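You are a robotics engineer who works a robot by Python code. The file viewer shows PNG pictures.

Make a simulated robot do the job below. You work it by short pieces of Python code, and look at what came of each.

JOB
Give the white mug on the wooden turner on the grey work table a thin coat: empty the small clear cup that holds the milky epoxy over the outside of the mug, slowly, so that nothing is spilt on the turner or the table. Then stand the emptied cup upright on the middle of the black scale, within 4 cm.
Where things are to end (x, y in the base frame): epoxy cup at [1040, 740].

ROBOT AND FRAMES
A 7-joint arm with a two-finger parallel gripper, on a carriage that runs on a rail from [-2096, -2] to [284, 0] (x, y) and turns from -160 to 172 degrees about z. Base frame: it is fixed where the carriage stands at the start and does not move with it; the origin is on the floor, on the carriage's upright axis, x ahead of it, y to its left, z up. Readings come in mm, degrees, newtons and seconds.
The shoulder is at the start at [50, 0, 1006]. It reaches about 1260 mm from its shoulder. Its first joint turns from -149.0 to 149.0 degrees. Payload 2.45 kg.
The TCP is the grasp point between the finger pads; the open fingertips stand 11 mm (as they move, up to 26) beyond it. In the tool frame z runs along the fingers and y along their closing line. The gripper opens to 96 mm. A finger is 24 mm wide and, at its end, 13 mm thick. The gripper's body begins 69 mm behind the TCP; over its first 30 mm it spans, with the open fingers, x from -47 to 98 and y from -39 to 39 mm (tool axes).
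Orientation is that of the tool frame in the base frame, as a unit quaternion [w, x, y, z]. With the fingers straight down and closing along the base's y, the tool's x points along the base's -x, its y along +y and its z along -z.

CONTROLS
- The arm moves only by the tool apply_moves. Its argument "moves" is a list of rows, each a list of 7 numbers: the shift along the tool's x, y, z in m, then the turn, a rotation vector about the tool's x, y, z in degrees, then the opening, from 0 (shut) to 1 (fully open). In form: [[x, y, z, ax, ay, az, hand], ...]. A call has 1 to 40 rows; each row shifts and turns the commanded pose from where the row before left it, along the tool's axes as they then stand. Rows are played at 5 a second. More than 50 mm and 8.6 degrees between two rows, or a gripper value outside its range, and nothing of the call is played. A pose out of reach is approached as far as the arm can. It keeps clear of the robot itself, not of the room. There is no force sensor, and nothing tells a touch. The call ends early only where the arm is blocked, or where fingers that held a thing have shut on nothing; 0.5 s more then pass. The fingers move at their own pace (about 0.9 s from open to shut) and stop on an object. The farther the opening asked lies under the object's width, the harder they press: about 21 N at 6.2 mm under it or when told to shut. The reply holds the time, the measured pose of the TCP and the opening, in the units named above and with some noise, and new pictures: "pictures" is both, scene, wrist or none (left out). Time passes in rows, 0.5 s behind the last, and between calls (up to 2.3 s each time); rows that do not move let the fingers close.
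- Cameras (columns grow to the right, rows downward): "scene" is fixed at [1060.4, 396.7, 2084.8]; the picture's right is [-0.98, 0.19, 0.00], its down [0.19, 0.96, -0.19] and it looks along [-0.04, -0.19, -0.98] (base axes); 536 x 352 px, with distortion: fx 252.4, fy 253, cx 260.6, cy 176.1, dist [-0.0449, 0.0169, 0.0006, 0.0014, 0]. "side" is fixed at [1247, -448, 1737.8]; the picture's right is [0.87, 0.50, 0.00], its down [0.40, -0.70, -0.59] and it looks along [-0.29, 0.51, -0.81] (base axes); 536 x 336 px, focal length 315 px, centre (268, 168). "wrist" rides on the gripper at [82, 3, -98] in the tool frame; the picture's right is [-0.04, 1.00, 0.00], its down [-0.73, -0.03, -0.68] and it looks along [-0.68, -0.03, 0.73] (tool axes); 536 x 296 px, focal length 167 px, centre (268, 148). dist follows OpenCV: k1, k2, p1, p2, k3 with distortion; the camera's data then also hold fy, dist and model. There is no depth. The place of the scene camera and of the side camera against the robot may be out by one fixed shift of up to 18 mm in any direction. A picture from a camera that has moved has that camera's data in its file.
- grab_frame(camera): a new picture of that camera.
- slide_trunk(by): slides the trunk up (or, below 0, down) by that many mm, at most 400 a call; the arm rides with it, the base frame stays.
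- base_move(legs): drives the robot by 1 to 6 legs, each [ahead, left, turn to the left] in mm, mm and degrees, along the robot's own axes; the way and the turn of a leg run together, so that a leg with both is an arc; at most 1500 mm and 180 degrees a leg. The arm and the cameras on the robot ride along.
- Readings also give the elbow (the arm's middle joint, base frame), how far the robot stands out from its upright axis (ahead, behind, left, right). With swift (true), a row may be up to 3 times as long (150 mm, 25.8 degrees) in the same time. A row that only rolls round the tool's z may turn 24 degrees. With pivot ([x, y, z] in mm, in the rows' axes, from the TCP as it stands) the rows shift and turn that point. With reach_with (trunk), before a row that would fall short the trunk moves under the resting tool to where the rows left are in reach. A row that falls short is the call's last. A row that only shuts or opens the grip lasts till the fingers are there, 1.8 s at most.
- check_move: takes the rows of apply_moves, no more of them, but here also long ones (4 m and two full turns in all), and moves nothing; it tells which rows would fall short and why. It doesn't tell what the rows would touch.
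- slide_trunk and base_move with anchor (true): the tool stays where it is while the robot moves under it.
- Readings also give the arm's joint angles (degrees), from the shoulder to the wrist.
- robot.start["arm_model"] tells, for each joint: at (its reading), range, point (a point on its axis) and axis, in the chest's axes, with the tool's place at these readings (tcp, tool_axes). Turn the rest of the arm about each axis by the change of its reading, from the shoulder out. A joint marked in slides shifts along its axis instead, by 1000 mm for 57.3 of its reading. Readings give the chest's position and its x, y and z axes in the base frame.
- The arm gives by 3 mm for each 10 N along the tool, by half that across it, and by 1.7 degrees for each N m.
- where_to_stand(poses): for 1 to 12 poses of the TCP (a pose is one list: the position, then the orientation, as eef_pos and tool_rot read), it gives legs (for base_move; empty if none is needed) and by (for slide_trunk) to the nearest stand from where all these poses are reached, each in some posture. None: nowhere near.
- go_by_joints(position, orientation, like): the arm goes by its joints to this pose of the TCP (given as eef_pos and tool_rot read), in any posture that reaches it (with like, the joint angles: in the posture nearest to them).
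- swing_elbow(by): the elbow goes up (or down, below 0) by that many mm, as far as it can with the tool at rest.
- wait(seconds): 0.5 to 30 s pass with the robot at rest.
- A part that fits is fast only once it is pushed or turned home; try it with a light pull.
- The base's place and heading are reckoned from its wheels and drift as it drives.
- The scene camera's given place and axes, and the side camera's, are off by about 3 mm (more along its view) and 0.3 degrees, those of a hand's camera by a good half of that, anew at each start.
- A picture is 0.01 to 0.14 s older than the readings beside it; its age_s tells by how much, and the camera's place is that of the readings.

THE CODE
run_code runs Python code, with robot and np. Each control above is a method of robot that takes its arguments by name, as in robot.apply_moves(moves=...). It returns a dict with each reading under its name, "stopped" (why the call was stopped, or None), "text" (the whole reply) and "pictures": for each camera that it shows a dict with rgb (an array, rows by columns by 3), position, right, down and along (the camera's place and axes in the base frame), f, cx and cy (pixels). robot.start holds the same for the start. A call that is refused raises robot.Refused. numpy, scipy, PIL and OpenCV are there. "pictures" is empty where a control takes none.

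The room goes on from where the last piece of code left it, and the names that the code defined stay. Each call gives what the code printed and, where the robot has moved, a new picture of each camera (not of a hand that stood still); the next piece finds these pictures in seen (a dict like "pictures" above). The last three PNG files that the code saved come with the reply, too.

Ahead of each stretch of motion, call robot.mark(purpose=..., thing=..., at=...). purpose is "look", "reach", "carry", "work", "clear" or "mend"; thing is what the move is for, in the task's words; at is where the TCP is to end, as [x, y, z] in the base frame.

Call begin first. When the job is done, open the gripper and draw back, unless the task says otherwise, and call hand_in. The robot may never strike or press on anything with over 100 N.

Request:
begin()

```text
The code runs in /workdir/runs/start0.
clock: 0.0
eef_pos: [656.8, -38.9, 1000.2]
tool_rot: [0.001, 0.0, 1.0, 0.001]
grip_width: 96.1
joint angles: [3.7, 109.0, 5.3, 5.3, 0.0, -109.0, -3.7]
elbow: [563.6, -32.7, 1184.4]
trunk travel left (down, up): [-511.0, 199.0]
robot x, y, heading: [0.6, 1.9, 0.2]
stands out: [705.0, 2307.0, 319.0, 219.0]
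chest position: [-0.6, -0.2, 1006.4]
chest axes: [[1.0, 0.0, 0.0], [0.0, 1.0, 0.0], [0.0, 0.0, 1.0]]
at 0 s; pictures: scene, wrist, side
```

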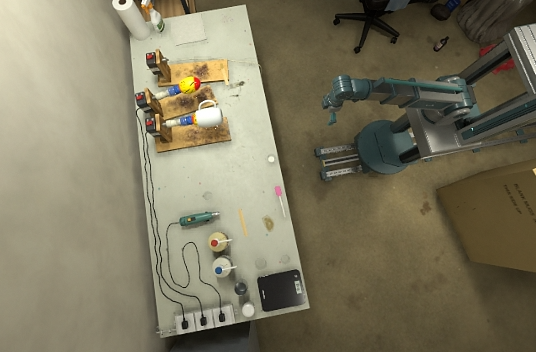

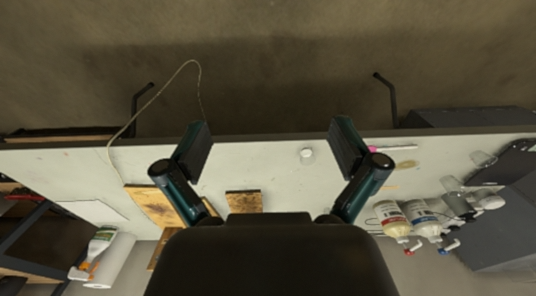

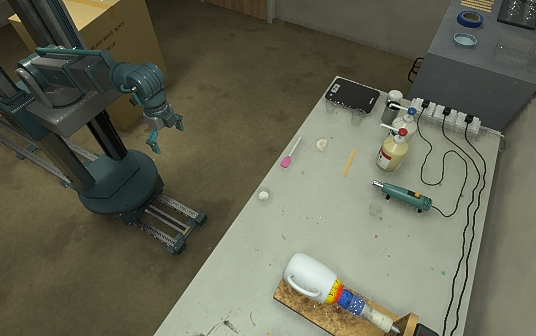

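```python
from PIL import Image
import cv2, json
st=robot.start
print({k:v for k,v in st.items() if k not in('pictures',)})
for k,p in st['pictures'].items():
    print(k,{a:b for a,b in p.items() if a!='rgb'})
def crop(rgb,box,s,name):
    im=Image.fromarray(rgb).crop(box); im=im.resize((im.width*s,im.height*s),Image.BICUBIC); im.save(name)
P=st['pictures']
crop(P['scene']['rgb'],(120,0,330,352),4,'a.png')
crop(P['side']['rgb'],(230,60,530,336),4,'b.png')
crop(P['wrist']['rgb'],(0,0,536,296),3,'c.png')
```

```text
{'stopped': None, 'text': 'clock: 0.0\neef_pos: [656.8, -38.9, 1000.2]\ntool_rot: [0.001, 0.0, 1.0, 0.001]\ngrip_width: 96.1\njoint angles: [3.7, 109.0, 5.3, 5.3, 0.0, -109.0, -3.7]\nelbow: [563.6, -32.7, 1184.4]\ntrunk travel left (down, up): [-511.0, 199.0]\nrobot x, y, heading: [0.6, 1.9, 0.2]\nstands out: [705.0, 2307.0, 319.0, 219.0]\nchest position: [-0.6, -0.2, 1006.4]\nchest axes: [[1.0, 0.0, 0.0], [0.0, 1.0, 0.0], [0.0, 0.0, 1.0]]', 'clock': 0.0, 'eef_pos': [656.8, -38.9, 1000.2], 'tool_rot': [0.001, 0.0, 1.0, 0.001], 'grip_width': 96.1, 'joint angles': [3.7, 109.0, 5.3, 5.3, 0.0, -109.0, -3.7], 'elbow': [563.6, -32.7, 1184.4], 'trunk travel left (down, up)': [-511.0, 199.0], 'robot x, y, heading': [0.6, 1.9, 0.2], 'stands out': [705.0, 2307.0, 319.0, 219.0], 'chest position': [-0.6, -0.2, 1006.4], 'chest axes': [[1.0, 0.0, 0.0], [0.0, 1.0, 0.0], [0.0, 0.0, 1.0]], 'arm_model': {'at': [3.7, 109.04, 5.34, 5.25, 0.0, -109.04, -3.7], 'range': [[-147.0, 147.0], [38.0, 138.0], [0.0, 17.0], [0.0, 17.0], [-164.0, 164.0], [-115.0, 115.0], [-172.0, 172.0]], 'point': [[50.0, 0.0, -130.0], [50.0, 0.0, 0.0], [458.6, -26.5, 141.3], [564.0, -33.3, 177.8], [564.0, -33.3, 177.8], [658.3, -39.4, 210.4], [658.3, -39.4, 145.4]], 'axis': [[0.0, 0.0, -1.0], [-0.0646, -0.9979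, 0.0], [0.9433, -0.0611, 0.3263], [0.9433, -0.0611, 0.3263], [0.9433, -0.0611, 0.3263], [-0.0646, -0.9979, 0.0], [0.0, 0.0, -1.0]], 'slides': [False, False, True, True, False, False, False], 'tcp': [658.3, -39.4, -6.2], 'tool_axes': [[-1.0, 0.0, 0.0], [0.0, 1.0, 0.0], [0.0, 0.0, -1.0]]}}
scene {'position': array([1060.4,  396.7, 2084.8]), 'right': array([-0.982 ,  0.1888,  0.    ]), 'down': array([ 0.1853,  0.9641, -0.1904]), 'along': array([-0.0359, -0.187 , -0.9817]), 'f': 252.4, 'cx': 260.6, 'cy': 176.1, 'fy': 253.0, 'dist': array([-0.0449,  0.0169,  0.0006,  0.0014,  0.    ]), 'model': 'radial', 'age_s': 0.122}
wrist {'position': array([ 575.2,  -35. , 1099.6]), 'right': array([4.010e-02, 9.992e-01, 4.000e-04]), 'down': array([ 0.7337, -0.0297,  0.6789]), 'along': array([ 0.6783, -0.0269, -0.7342]), 'f': 167.2, 'cx': 268.0, 'cy': 148.0, 'age_s': 0.117}
side {'position': array([1247. , -448. , 1737.8]), 'right': array([0.866 , 0.5001, 0.    ]), 'down': array([ 0.4042, -0.6999, -0.5889]), 'along': array([-0.2945,  0.5099, -0.8082]), 'f': 315.0, 'cx': 268.0, 'cy': 168.0, 'age_s': 0.129}
at 0 s; pictures: a.png, b.png, c.png
```

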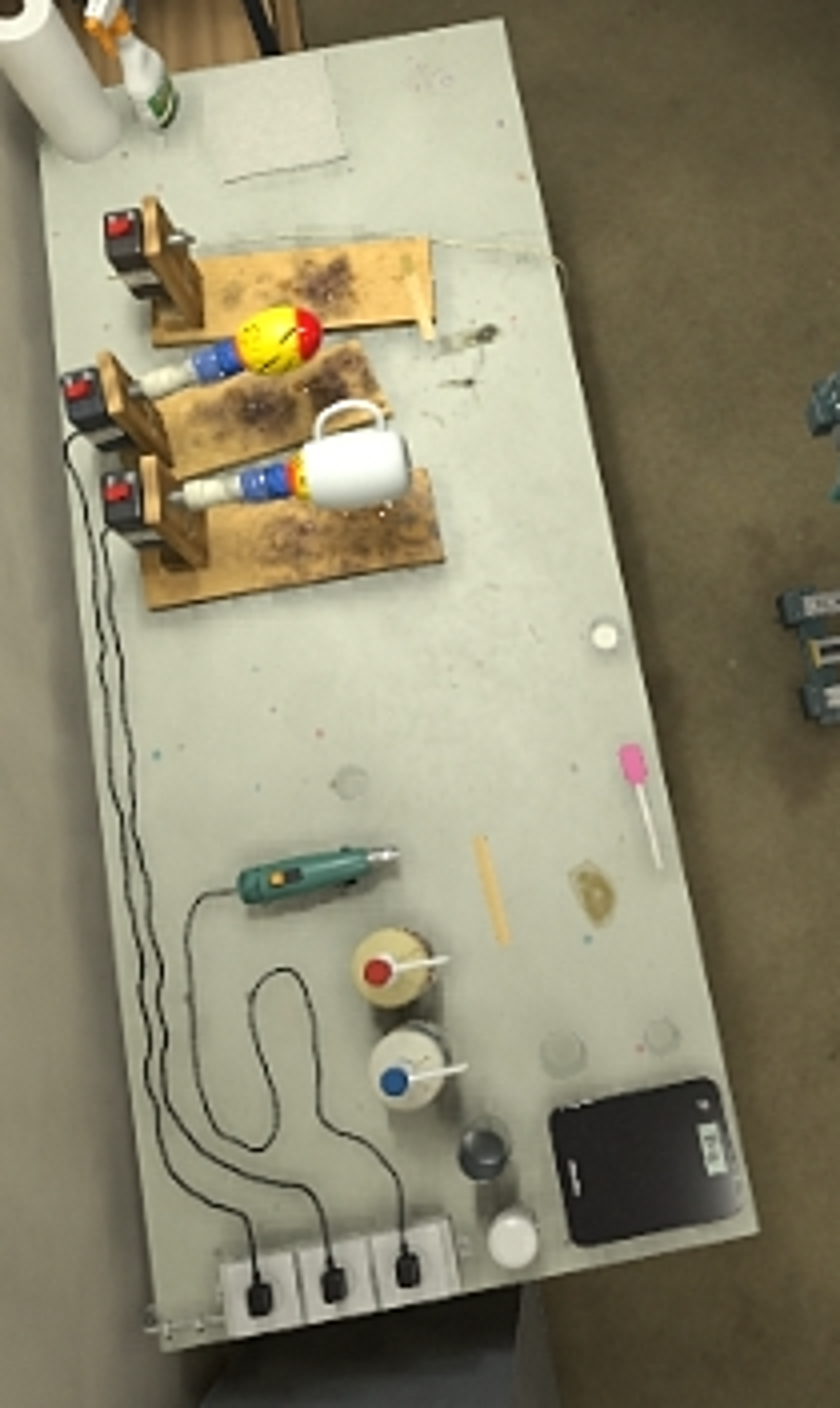

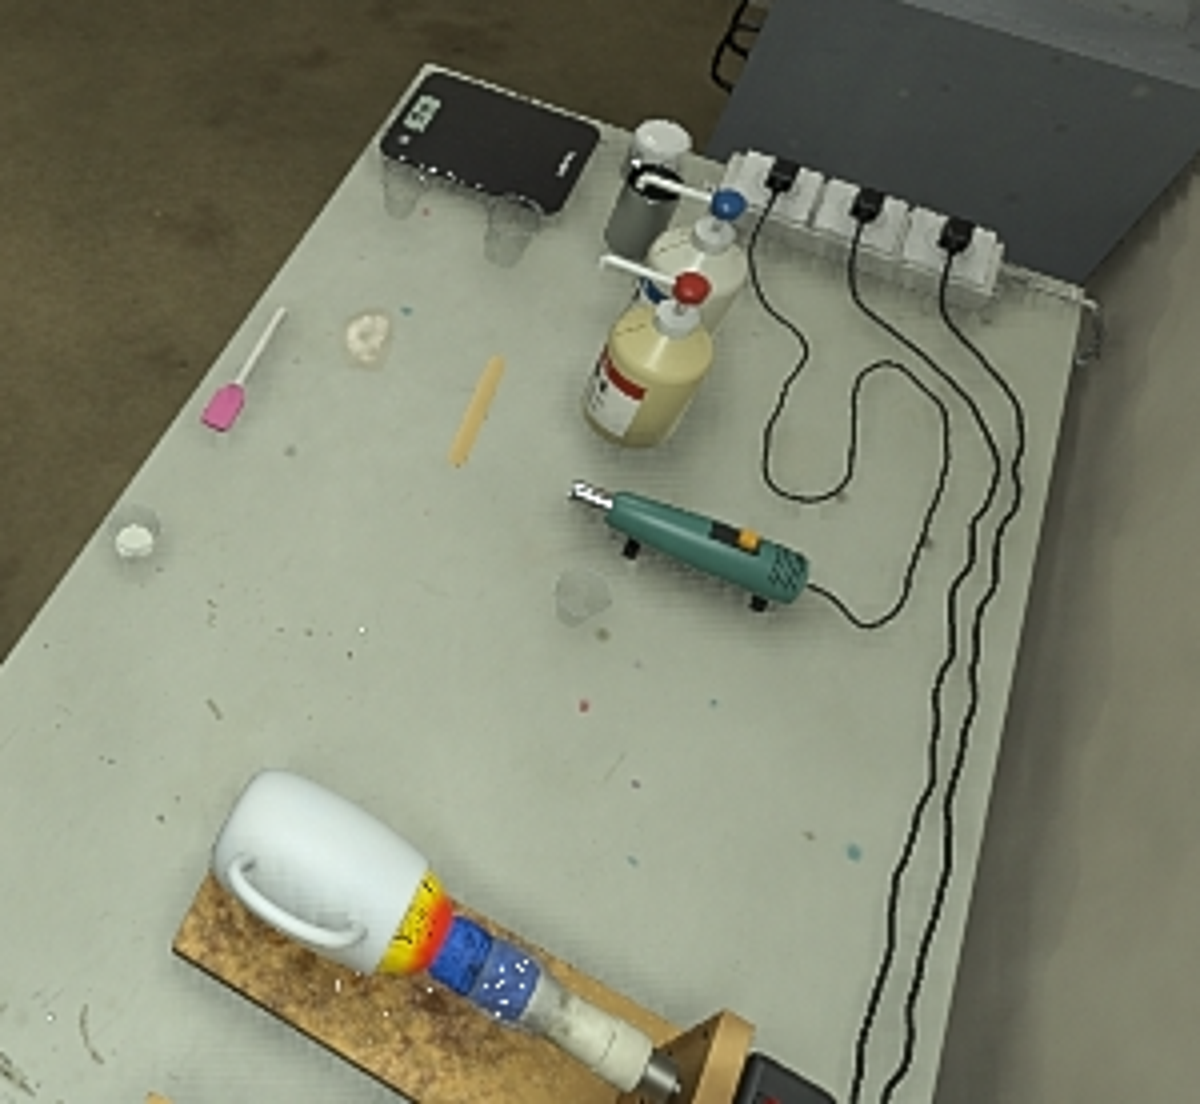

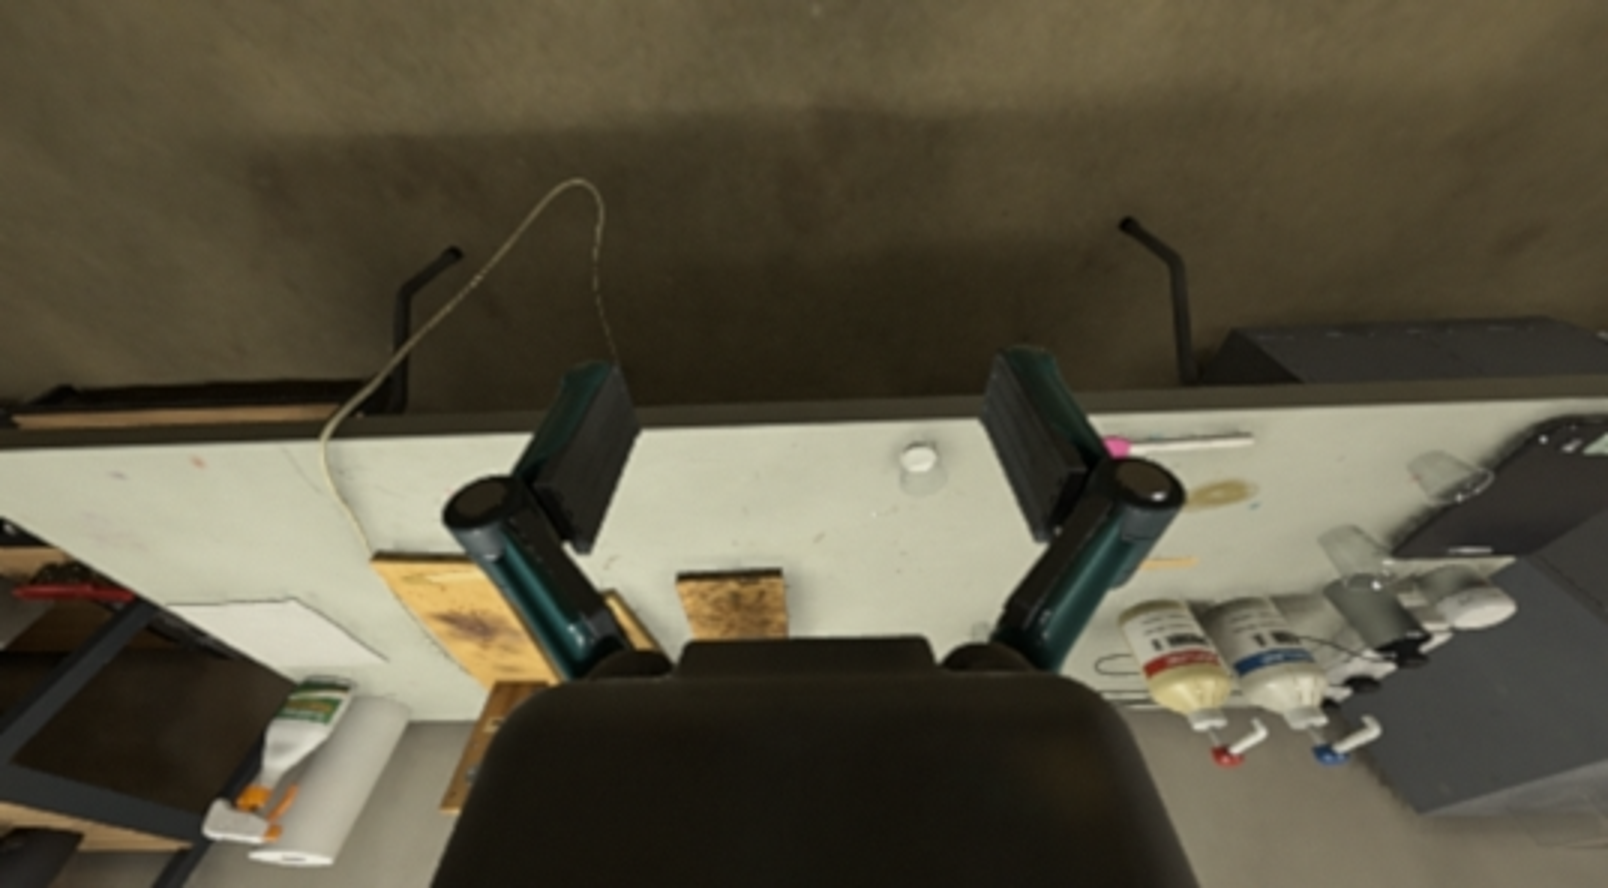

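```python
from scipy.spatial.transform import Rotation as Rot
def ray(p,u,v):
    fy=p.get('fy',p['f'])
    if 'dist' in p:
        K=np.array([[p['f'],0,p['cx']],[0,fy,p['cy']],[0,0,1.]])
        x,y=cv2.undistortPoints(np.array([[[u,v]]],float),K,np.array(p['dist']))[0,0]
    else: x,y=(u-p['cx'])/p['f'],(v-p['cy'])/fy
    d=np.array(p['along'])+x*np.array(p['right'])+y*np.array(p['down'])
    return np.array(p['position'],float),d/np.linalg.norm(d)
def proj(p,X):
    X=np.atleast_2d(X)-p['position']
    c=np.stack([X@p['right'],X@p['down'],X@p['along']],1)
    K=np.array([[p['f'],0,p['cx']],[0,p.get('fy',p['f']),p['cy']],[0,0,1.]])
    return cv2.projectPoints(c,np.zeros(3),np.zeros(3),K,np.array(p.get('dist',np.zeros(5))))[0][:,0]
def tri(rs):
    A=sum(np.eye(3)-np.outer(d,d) for o,d in rs); b=sum((np.eye(3)-np.outer(d,d))@o for o,d in rs)
    X=np.linalg.solve(A,b); return X.round(1),[round(float(np.linalg.norm(np.cross(X-o,d))),1) for o,d in rs]
def onz(p,u,v,z):
    o,d=ray(p,u,v); return (o+d*(z-o[2])/d[2]).round(1)
S,D,W=P['scene'],P['side'],P['wrist']
sa=lambda u,v:ray(S,120+u/4-.5,v/4-.5)
sb=lambda u,v:ray(D,230+u/4-.5,60+v/4-.5)
sc=lambda u,v:ray(W,u/3-.5,v/3-.5)
print('cup liq',tri([sa(604,636),sb(134,541)]),tri([sa(604,636),sb(134,541),sc(918,459)]))
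print('table corner',tri([sa(759,1231),sb(425,64)]))
print('pink',tri([sa(633,764),sb(224,408)]))
print('brush end',tri([sa(660,867),sb(284,310)]),tri([sa(660,867),sb(284,310),sc(1252,438)]))
print('stick end',tri([sa(504,944),sb(498,357)]),tri([sa(504,944),sb(498,357),sc(1198,562)]))
print('red pump',tri([sa(377,971),sb(692,287)]),tri([sa(377,971),sb(692,287),sc(1227,757)]))
print('blue pump',tri([sa(394,1081),sb(729,204)]),tri([sa(394,1081),sb(729,204),sc(1331,755)]))
print('red spot',tri([sa(320,733),sb(584,706)]))
print('blue spot',tri([sa(157,755),sb(853,852)]))
print('mug',tri([sa(355,468),sb(322,868)]))
print('blue',tri([sa(265,482),sb(485,968)]))
print('board corner',tri([sa(427,468),sb(173,947)]),tri([sa(427,468),sb(173,947),sc(677,578)]))
fr=[]
for i in range(8):
    r=robot.grab_frame(camera='side'); fr.append(r); print(r.get('clock'),r['text'][:80])
im=np.concatenate([np.concatenate([f['pictures']['side']['rgb'][230:336,260:400] for f in fr[j*4:j*4+4]],1) for j in range(2)],0)
Image.fromarray(im).resize((im.shape[1]*3,im.shape[0]*3),Image.BICUBIC).save('a.png')
```

```text
cup liq (array([937.6,  57.7, 758.3]), [3.3, 3.3]) (array([933.2,  60.7, 744. ]), [8.4, 4.3, 5.5])
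table corner (array([896.8, 834.7, 748.2]), [3.3, 3.3])
pink (array([934.3, 235.8, 752.5]), [2.6, 2.6])
brush end (array([928.6, 375.4, 758.1]), [1.4, 1.4]) (array([922.6, 382. , 741.3]), [8.6, 5.6, 7.0])
stick end (array([1144.1,  433.2,  751.3]), [2.9, 2.9]) (array([1141.7,  440.3,  735.2]), [8.7, 5.2, 6.3])
red pump (array([1278.7,  431.2,  930.6]), [1.0, 1.0]) (array([1278.6,  438.3,  916.7]), [7.5, 5.2, 6.2])
blue pump (array([1279. ,  550.3,  930.3]), [1.0, 1.0]) (array([1278.7,  559.1,  915.9]), [7.9, 5.4, 6.5])
red spot (array([1341.6,  114.7,  744.1]), [0.8, 0.8])
blue spot (array([1564.7,  102.5,  742.9]), [0.5, 0.5])
mug (array([1215.8, -173.4,  911.2]), [1.4, 1.4])
blue (array([1329.9, -177.7,  909.1]), [1.2, 1.2])
board corner (array([1137.6, -229.7,  754.1]), [0.3, 0.3]) (array([1136.9, -228.5,  741.5]), [6.6, 1.8, 5.4])
None taken
None taken
None taken
None taken
None taken
None taken
None taken
None taken
at 0 s; pictures: a.png
```

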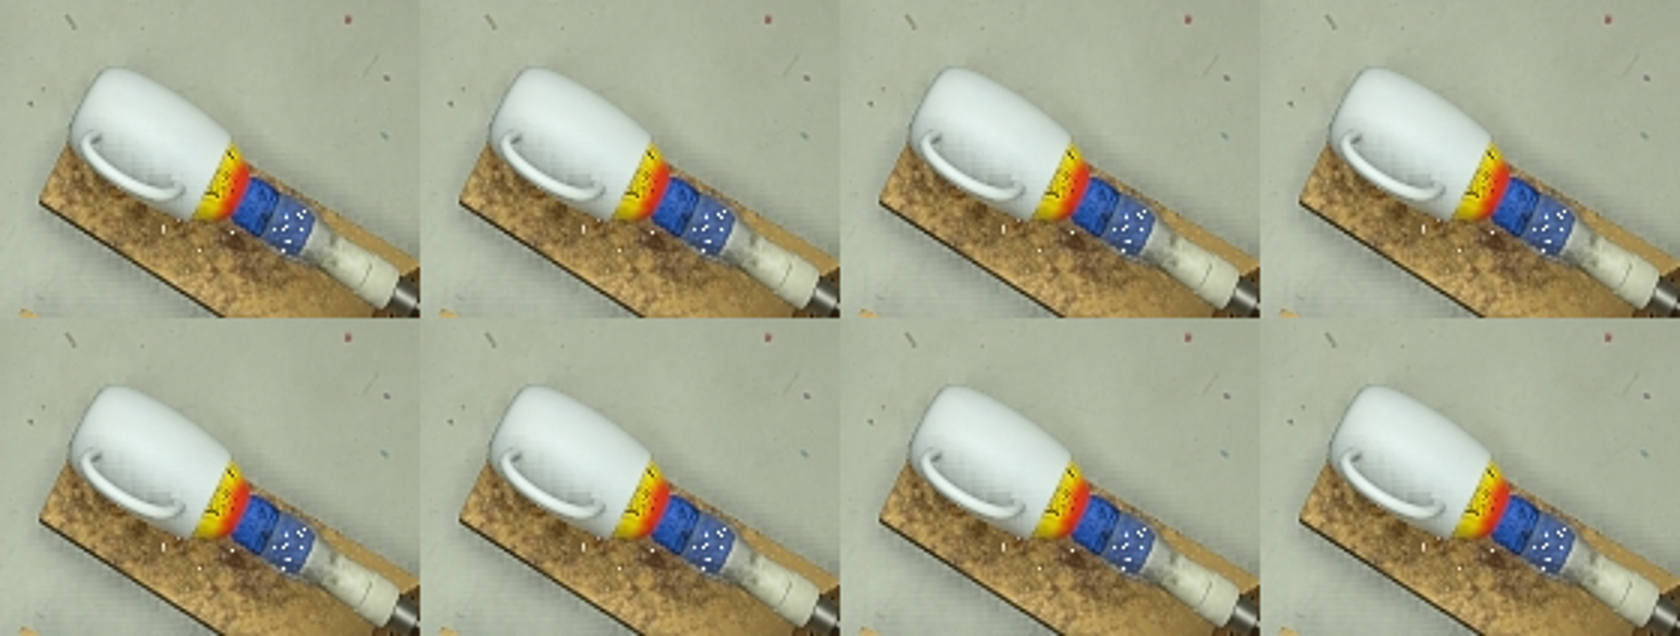

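```python
def grab(c): return robot.grab_frame(camera=c)['pictures'][c]
def avg(c,n=8):
    ps=[grab(c) for i in range(n)]
    p=dict(ps[-1]); p['rgb']=np.mean([q['rgb'] for q in ps],0).round().astype(np.uint8)
    for k in('position','right','down','along'): p[k]=np.mean([q[k] for q in ps],0)
    return p
S0,D0,W0=avg('scene'),avg('side'),avg('wrist')
seq=[]
for i in range(3):
    r=robot.wait(seconds=0.7); seq.append((r['clock'],grab('side'),grab('scene'))); print(r['clock'],r['eef_pos'],r['tool_rot'])
im=np.concatenate([np.concatenate([s[1]['rgb'][230:336,260:400] for s in seq],1),np.concatenate([s[2]['rgb'][60:166,120:260] for s in seq],1)],0)
Image.fromarray(im).resize((im.shape[1]*3,im.shape[0]*3),Image.BICUBIC).save('a.png')
```

```text
0.7 [656.8, -38.9, 1000.2] [0.001, 0.0, 1.0, 0.001]
1.4 [656.8, -38.9, 1000.2] [0.001, 0.0, 1.0, 0.001]
2.1 [656.8, -38.9, 1000.2] [0.001, 0.0, 1.0, 0.001]
at 2 s; pictures: scene, wrist, side, a.png
```

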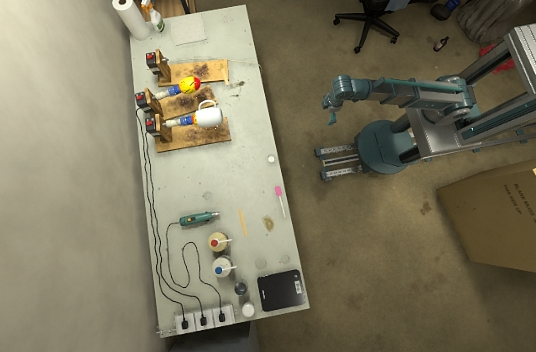

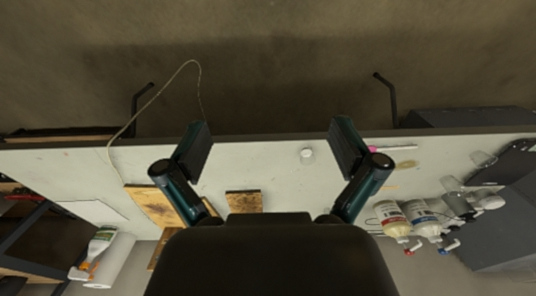

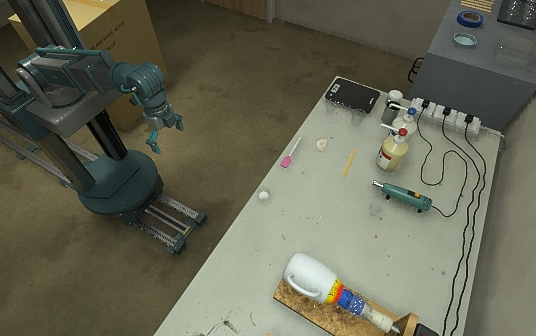

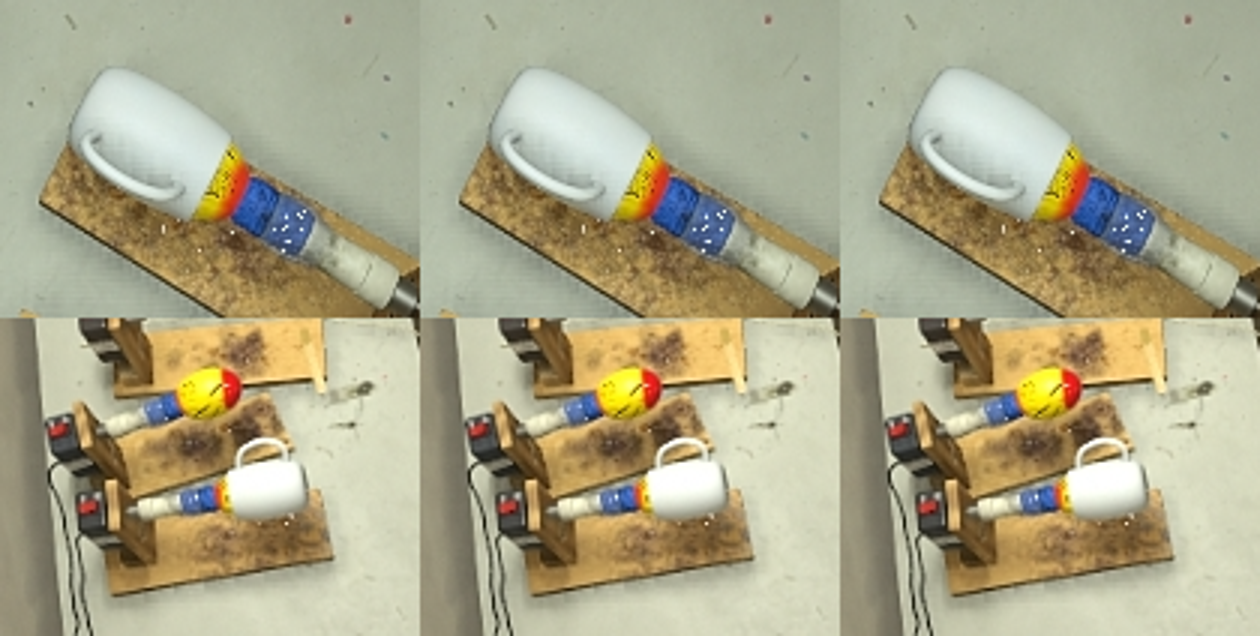

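```python
from PIL import ImageDraw
def zoom(p,box,s,pts=None,lines=None,gain=None,grid=10):
    a=p['rgb'].astype(float)
    if gain:
        sub=a[box[1]:box[3],box[0]:box[2]]; m=np.median(sub.reshape(-1,3),0); a=(a-m)*gain+140
    im=Image.fromarray(a.clip(0,255).astype(np.uint8)).crop(box); im=im.resize((im.width*s,im.height*s),Image.BICUBIC)
    d=ImageDraw.Draw(im)
    T=lambda uv:((uv[0]-box[0]+.5)*s,(uv[1]-box[1]+.5)*s)
    if grid:
        for u in range(-(-box[0]//grid)*grid,box[2],grid):
            x=T((u,0))[0]; d.line([(x,0),(x,6)],fill=(255,0,0)); d.text((x+2,6),str(u),fill=(255,0,0))
        for v in range(-(-box[1]//grid)*grid,box[3],grid):
            y=T((0,v))[1]; d.line([(0,y),(6,y)],fill=(255,0,0)); d.text((8,y-5),str(v),fill=(255,0,0))
    for L in lines or []:
        d.line([T(q) for q in proj(p,np.array(L,float))],fill=(255,0,255))
    if pts is not None:
        for q in proj(p,np.array(pts,float)):
            x,y=T(q); d.ellipse([x-2,y-2,x+2,y+2],fill=(255,0,0))
    return im
def hcat(ims,name):
    H=max(i.height for i in ims); o=Image.new('RGB',(sum(i.width for i in ims),H)); x=0
    for i in ims: o.paste(i,(x,0)); x+=i.width
    o.save(name)
hcat([zoom(S0,(256,144,286,174),16,gain=2),zoom(D0,(249,179,279,209),16,gain=2),zoom(W0,(291,140,321,170),16,gain=2)],'a.png')
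hcat([zoom(S0,(160,85,240,145),10),zoom(D0,(270,240,370,320),8)],'b.png')
hcat([zoom(S0,(240,245,320,320),9),zoom(D0,(315,65,405,140),9)],'c.png')
```

```text
at 2 s; pictures: a.png, b.png, c.png
```

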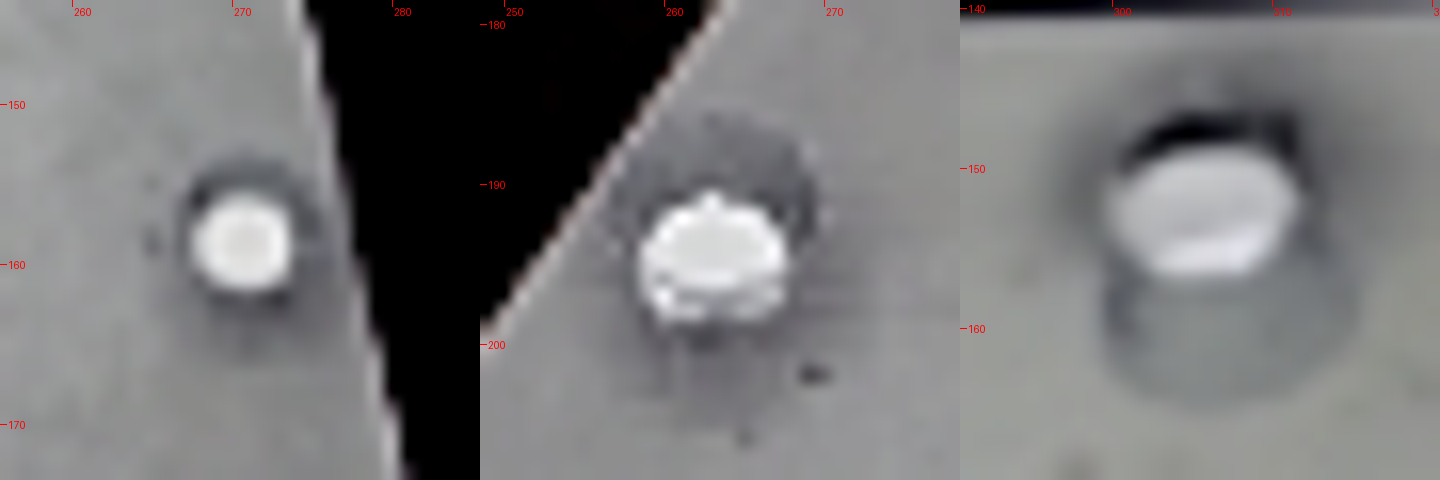

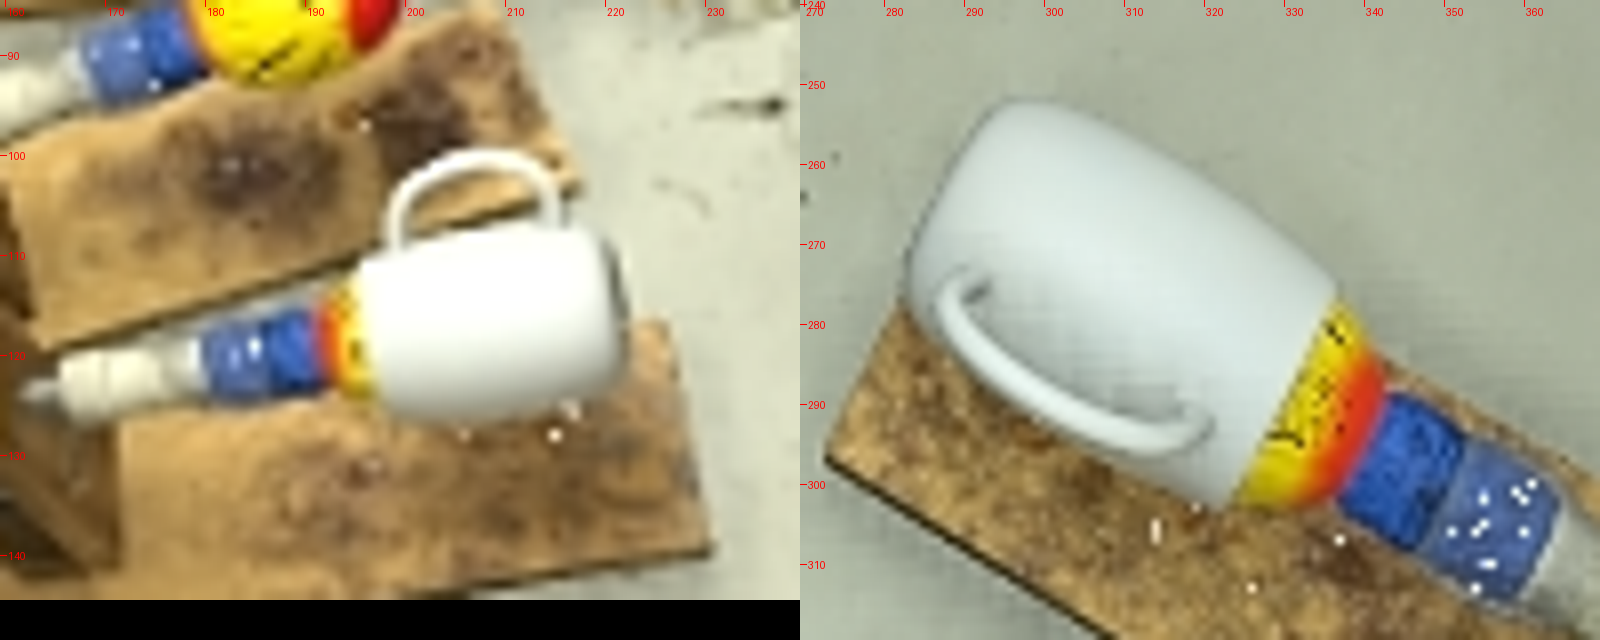

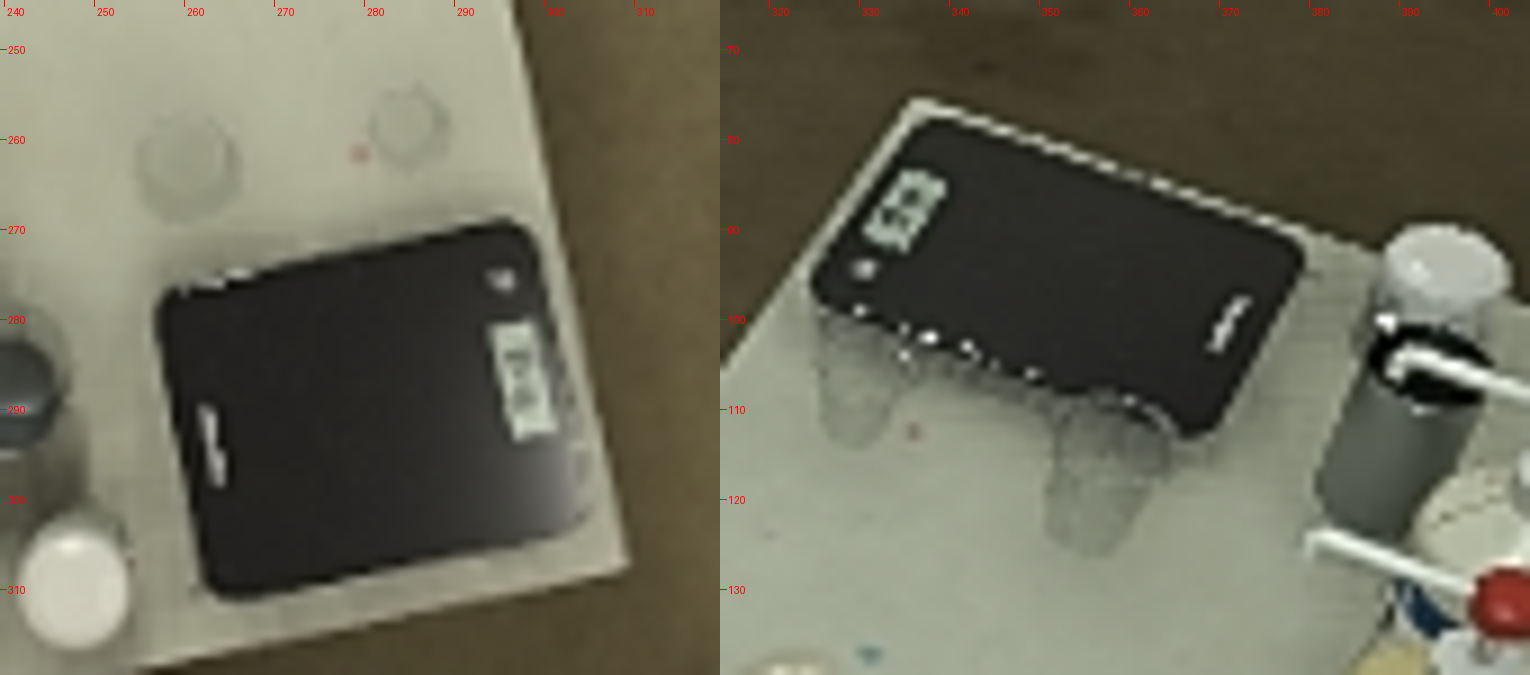

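```python
def Rq(q): return Rot.from_quat([q[1],q[2],q[3],q[0]]).as_matrix()
def qR(R):
    q=Rot.from_matrix(R).as_quat(); return [float(q[3]),*map(float,q[:3])]
R0=Rq(st['tool_rot']); p0=np.array(st['eef_pos'])
tips=[p0+R0@np.array([x,y,11]) for x in(-12,12) for y in(-48,48)]+[p0+R0@np.array([82,3,-98])]
hcat([zoom(S0,(310,65,380,135),10,pts=tips),zoom(D0,(125,85,200,160),10,pts=tips)],'a.png')
hcat([zoom(W0,(130,100,410,240),5,pts=tips[:4],grid=20)],'b.png')
```

```text
at 2 s; pictures: a.png, b.png
```

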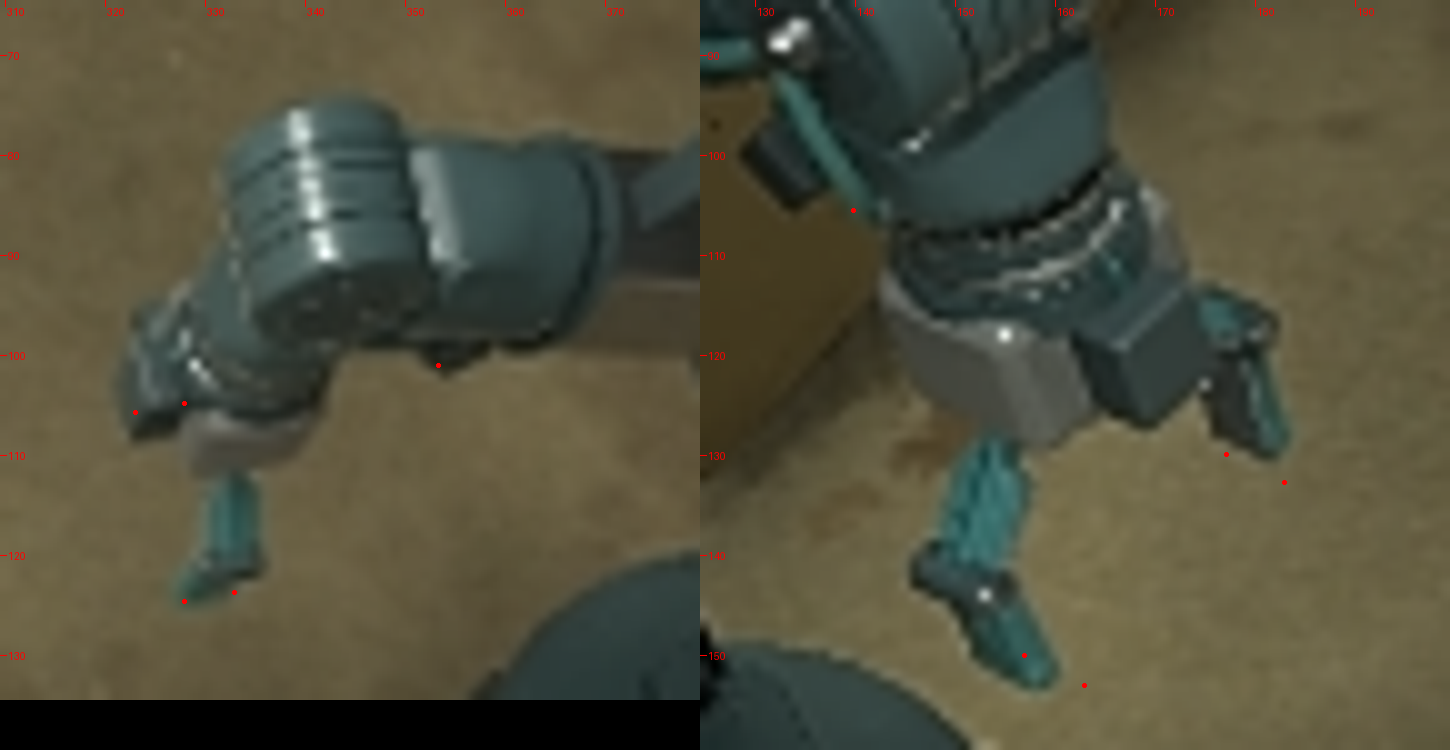

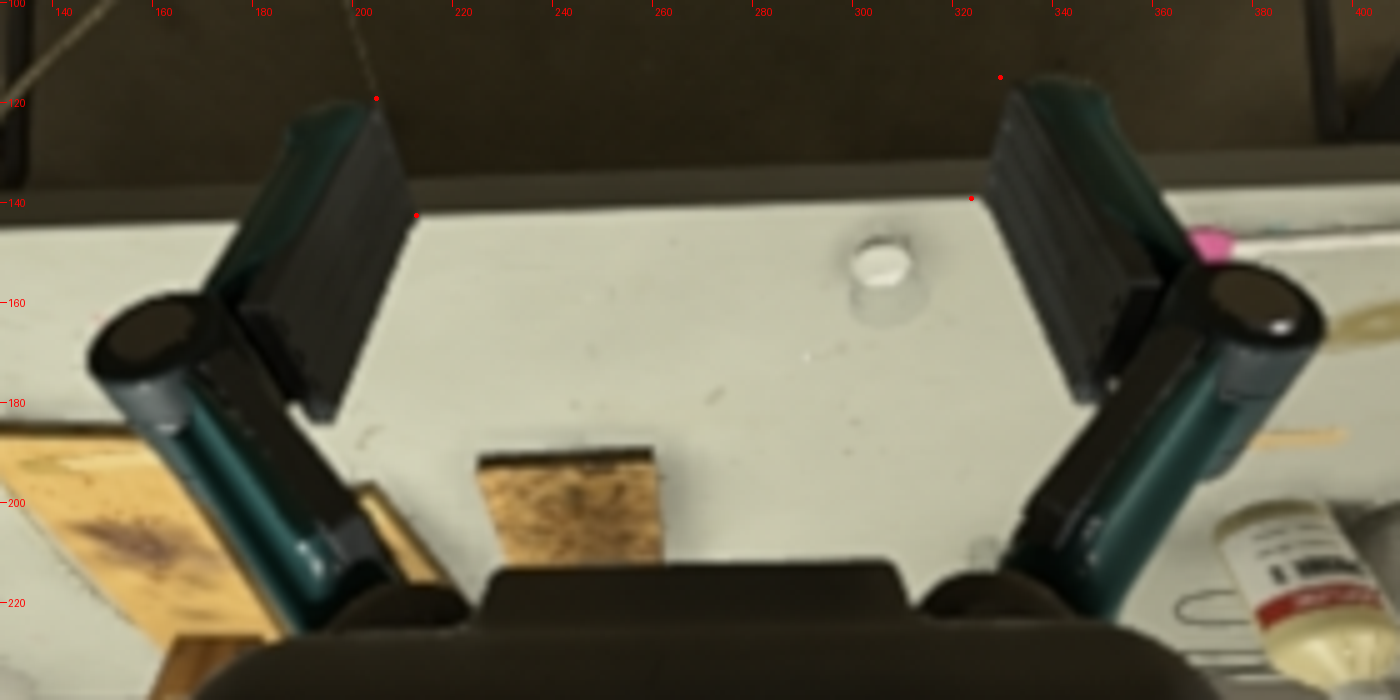

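```python
def Rtool(yaw,pitch):
    # fingers point along heading yaw, pitched down by pitch; camera (tool x) on top / forward
    y,a=np.radians([yaw,pitch]); f=np.array([np.cos(y),np.sin(y),0]); up=np.array([0,0,1.])
    z=f*np.cos(a)-up*np.sin(a); x=f*np.sin(a)+up*np.cos(a)
    return np.stack([x,np.cross(z,x),z],1)
poses=[[933,60,762]+qR(Rtool(87,45)),[1190,-190,1000]+qR(Rtool(87,45)),[1255,-180,980]+qR(Rtool(87,120)),[1255,-170,990]+qR(Rtool(87,175)),[1040,740,780]+qR(Rtool(82,45))]
print(robot.where_to_stand(poses=poses)['text'])
print('cupA base',tri([ray(S0,283.5,256.5),ray(D0,329.5,111)]),'top',tri([ray(S0,285,258.5),ray(D0,331,101.5)]))
print('cupB base',tri([ray(S0,260.5,261),ray(D0,355.5,123)]),'top',tri([ray(S0,260.3,263.5),ray(D0,358,112)]))
print('scale button',tri([ray(S0,295.3,275.5),ray(D0,330.6,94.2)]),'display',tri([ray(S0,297.6,286.8),ray(D0,335,87.7)]),'logo',tri([ray(S0,263.1,294),ray(D0,371.1,100.5)]),'spot',tri([ray(S0,279.5,261.6),ray(D0,336,112.4)]))
print('handle top',tri([ray(S0,207,100.4),ray(D0,298,289.5)]))
print('box corner',R0.T@(tri([ray(S0,323,108),ray(D0,175.5,121)])[0]-p0))
```

```text
legs: [[281.0, 0.3, 0.0]]
by: 0.0
cupA base (array([974.2, 570.5, 764.9]), [2.6, 2.6]) top (array([971.6, 574.2, 815.8]), [3.2, 3.2])
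cupB base (array([1094.9,  572.4,  751.1]), [0.1, 0.1]) top (array([1093.5,  574.9,  812.6]), [3.0, 3.0])
scale button (array([935.6, 670.3, 768.9]), [2.5, 2.5]) display (array([935.1, 724.9, 767. ]), [2.9, 2.9]) logo (array([1109.7,  726. ,  766. ]), [2.0, 2.0]) spot (array([998.3, 593.2, 749.2]), [2.5, 2.5])
handle top (array([1204.6, -232.5,  961.7]), [0.3, 0.3])
box corner [-50.49108362   7.89108362 -95.48361783]
at 2 s; pictures: scene, wrist, side
```

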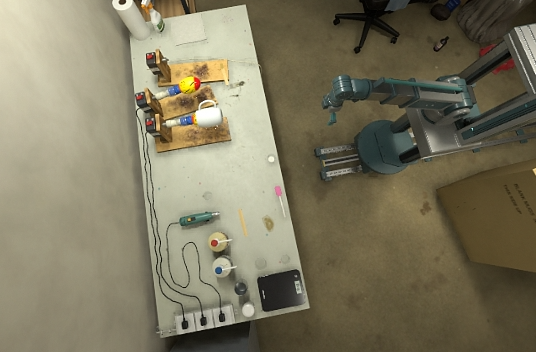

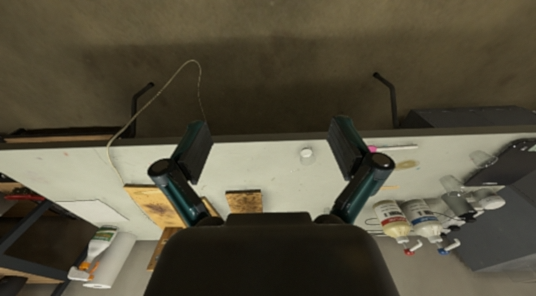

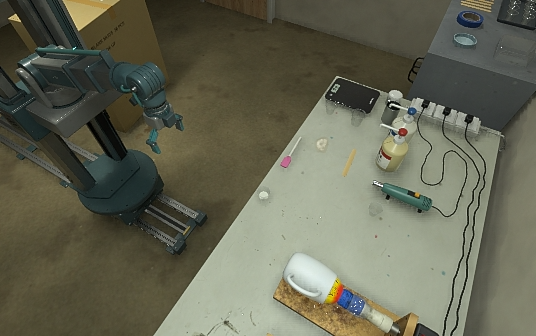

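```python
robot.mark(purpose='reach',thing='small clear cup with the milky epoxy',at=[933,62,760])
r=robot.base_move(legs=[[275,0,0]]); print(r['text'])
S1,D1,W1=avg('scene'),avg('side'),avg('wrist'); r1=r
hcat([zoom(W1,(0,0,536,296),3,grid=20)],'a.png')
```

```text
clock: 4.2
eef_pos: [939.0, -37.8, 999.6]
tool_rot: [0.001, -0.001, 1.0, 0.001]
grip_width: 96.1
joint angles: [3.7, 109.0, 5.3, 5.3, 0.0, -109.1, -3.7]
elbow: [843.1, -31.7, 1185.4]
trunk travel left (down, up): [-511.0, 199.0]
robot x, y, heading: [276.1, -1.7, 0.0]
stands out: [705.0, 2586.0, 319.0, 219.0]
chest position: [280.3, 0.2, 1006.4]
chest axes: [[1.0, 0.0022, 0.0], [-0.0022, 1.0, 0.0], [0.0, 0.0, 1.0]]
at 4 s; pictures: scene, wrist, side, a.png
```

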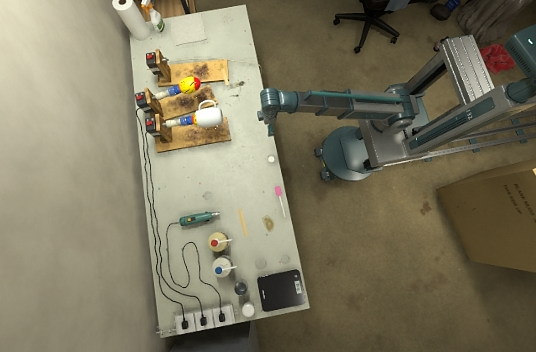

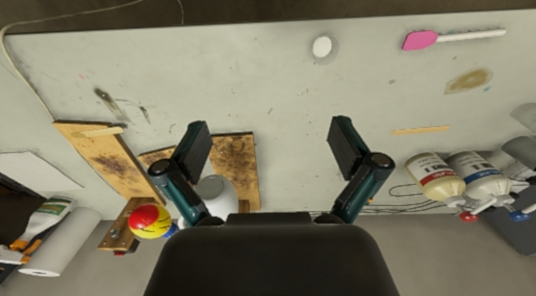

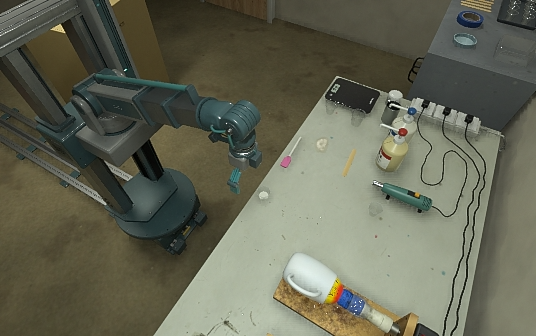

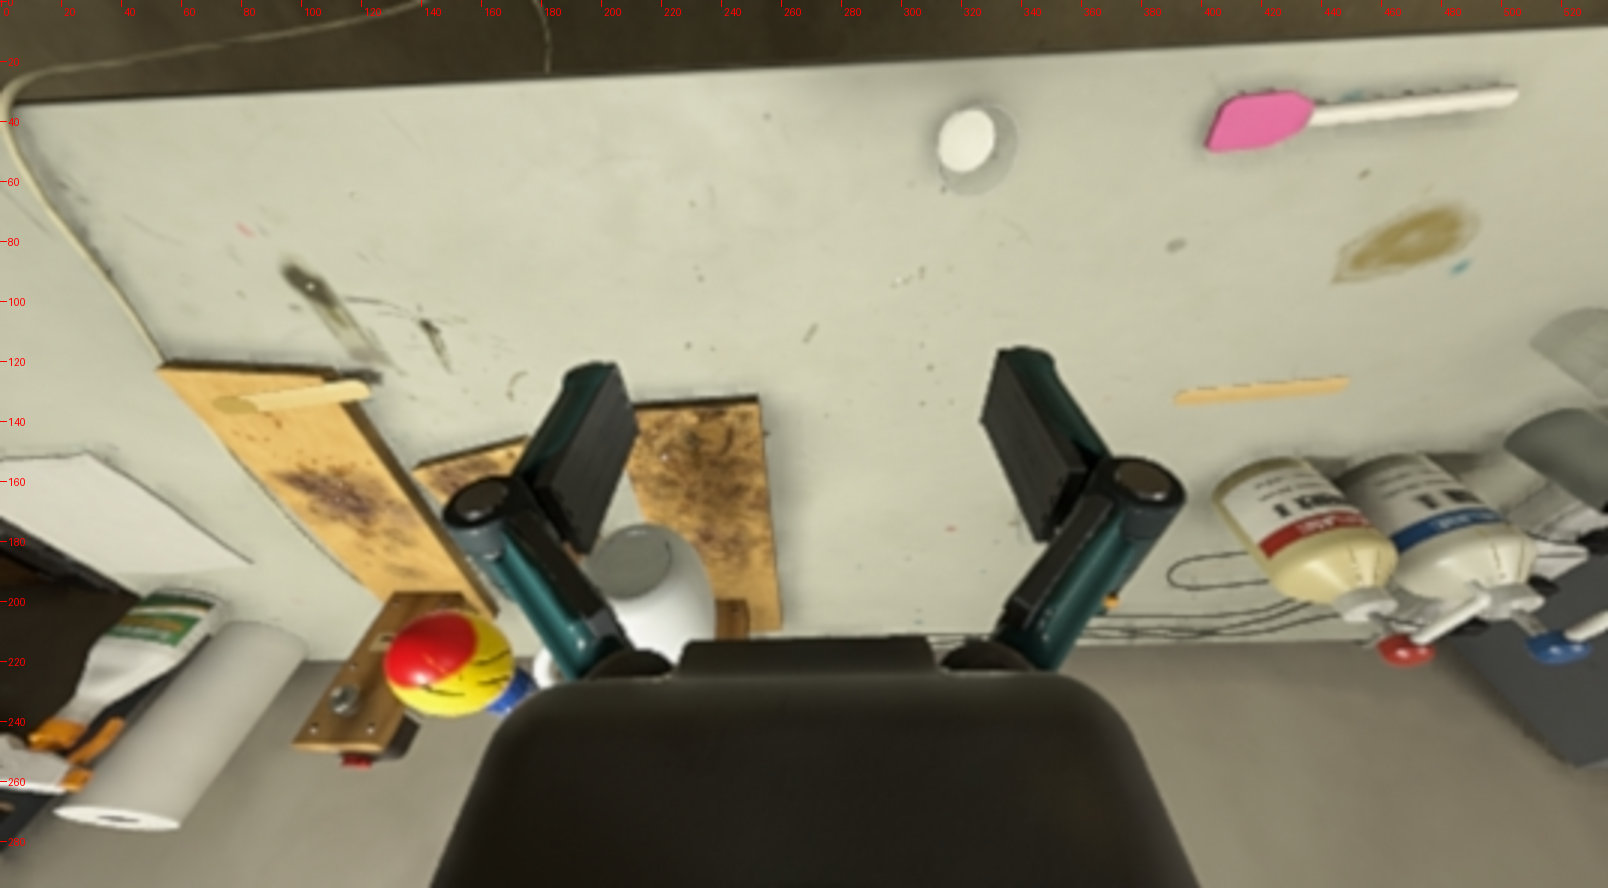

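```python
from scipy.spatial.transform import Slerp
print(tri([ray(W0,305.8,152.5),ray(W1,321.7,46.3)]), onz(W1,321.7,46.3,740))
cmd={'p':np.array(r1['eef_pos']),'R':Rq(r1['tool_rot']),'g':1.0}
def rows_for(path):
    p,R=cmd['p'],cmd['R']; rows=[]
    for q,Q,g in path:
        rows.append([*map(float,R.T@(np.array(q)-p)/1000),*map(float,Rot.from_matrix(R.T@Q).as_rotvec(degrees=True)),float(g)]); p,R=np.array(q,float),Q
    return rows
def play(path,pictures='none',verbose=True):
    global last
    rows=rows_for(path)
    last=robot.apply_moves(moves=rows,pictures=pictures)
    cmd.update(p=np.array(path[-1][0],float),R=path[-1][1],g=path[-1][2])
    e=np.array(last['eef_pos'])-cmd['p']; er=Rot.from_matrix(Rq(last['tool_rot'])@cmd['R'].T).as_rotvec(degrees=True)
    if verbose: print('t',last['clock'],'pos',last['eef_pos'],'err',e.round(1),er.round(2),'grip',last['grip_width'],'stop',last['stopped'],'q',last['joint angles'])
    return last
ease=lambda s:s*s*(3-2*s)
def soft(n):
    v=np.minimum(1,np.minimum((np.arange(n)+.7)/3,(n-np.arange(n)-.3)/3)); return np.cumsum(v)/v.sum()
def line(p,R,n,g=None):
    sl=Slerp([0,1],Rot.from_matrix([cmd['R'],R])); g=cmd['g'] if g is None else g
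    return [(cmd['p']+(np.array(p)-cmd['p'])*s,sl(min(s,1)).as_matrix(),g) for s in soft(n)]
path=line([939,0,835],Rtool(87,45),15,g=0.8)
rows=np.array(rows_for(path)); print(np.linalg.norm(rows[:,:3],axis=1).max(),np.linalg.norm(rows[:,3:6],axis=1).max())
c=robot.check_move(moves=rows.tolist()); print(c['text'])
```

```text
(array([931.9,  63.7, 738.2]), [1.3, 1.3]) [931.4  61.8 740. ]
0.013619723868413175 8.154480552185895
every row is in reach
at 4 s; pictures: scene, wrist, side
```

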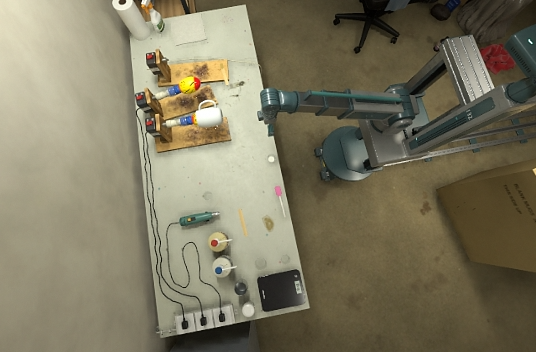

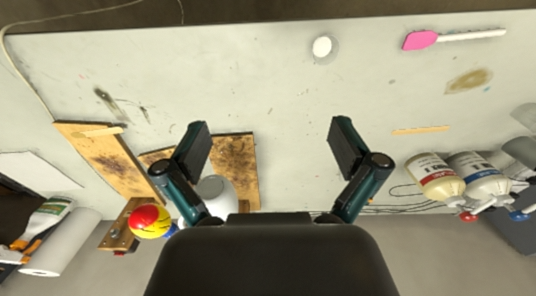

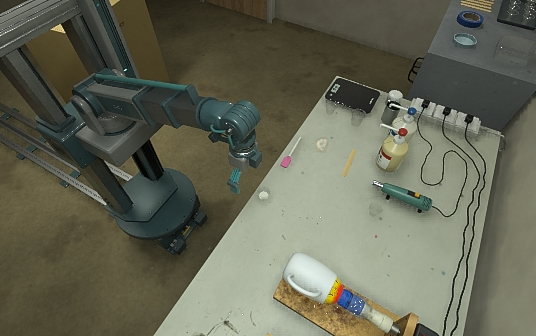

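```python
robot.mark(purpose='reach',thing='small clear cup with the milky epoxy',at=[933,62,758])
r2=play(line([934,5,820],Rtool(87,45),15,g=0.8))
S2,D2,W2=avg('scene'),avg('side'),avg('wrist')
hcat([zoom(W2,(0,0,536,296),3,grid=20)],'a.png')
hcat([zoom(W2,(225,60,315,150),9,gain=2.5),zoom(W1,(300,25,350,75),14,gain=2.5)],'b.png')
```

```text
t 7.9 pos [932.7, 5.7, 819.8] err [-1.3  0.7 -0.2] [-0.25  0.19  0.01] grip 77.0 stop None q [14.1, 87.0, 4.4, 4.4, 43.9, -95.7, 80.2]
at 8 s; pictures: scene, wrist, side, a.png, b.png
```

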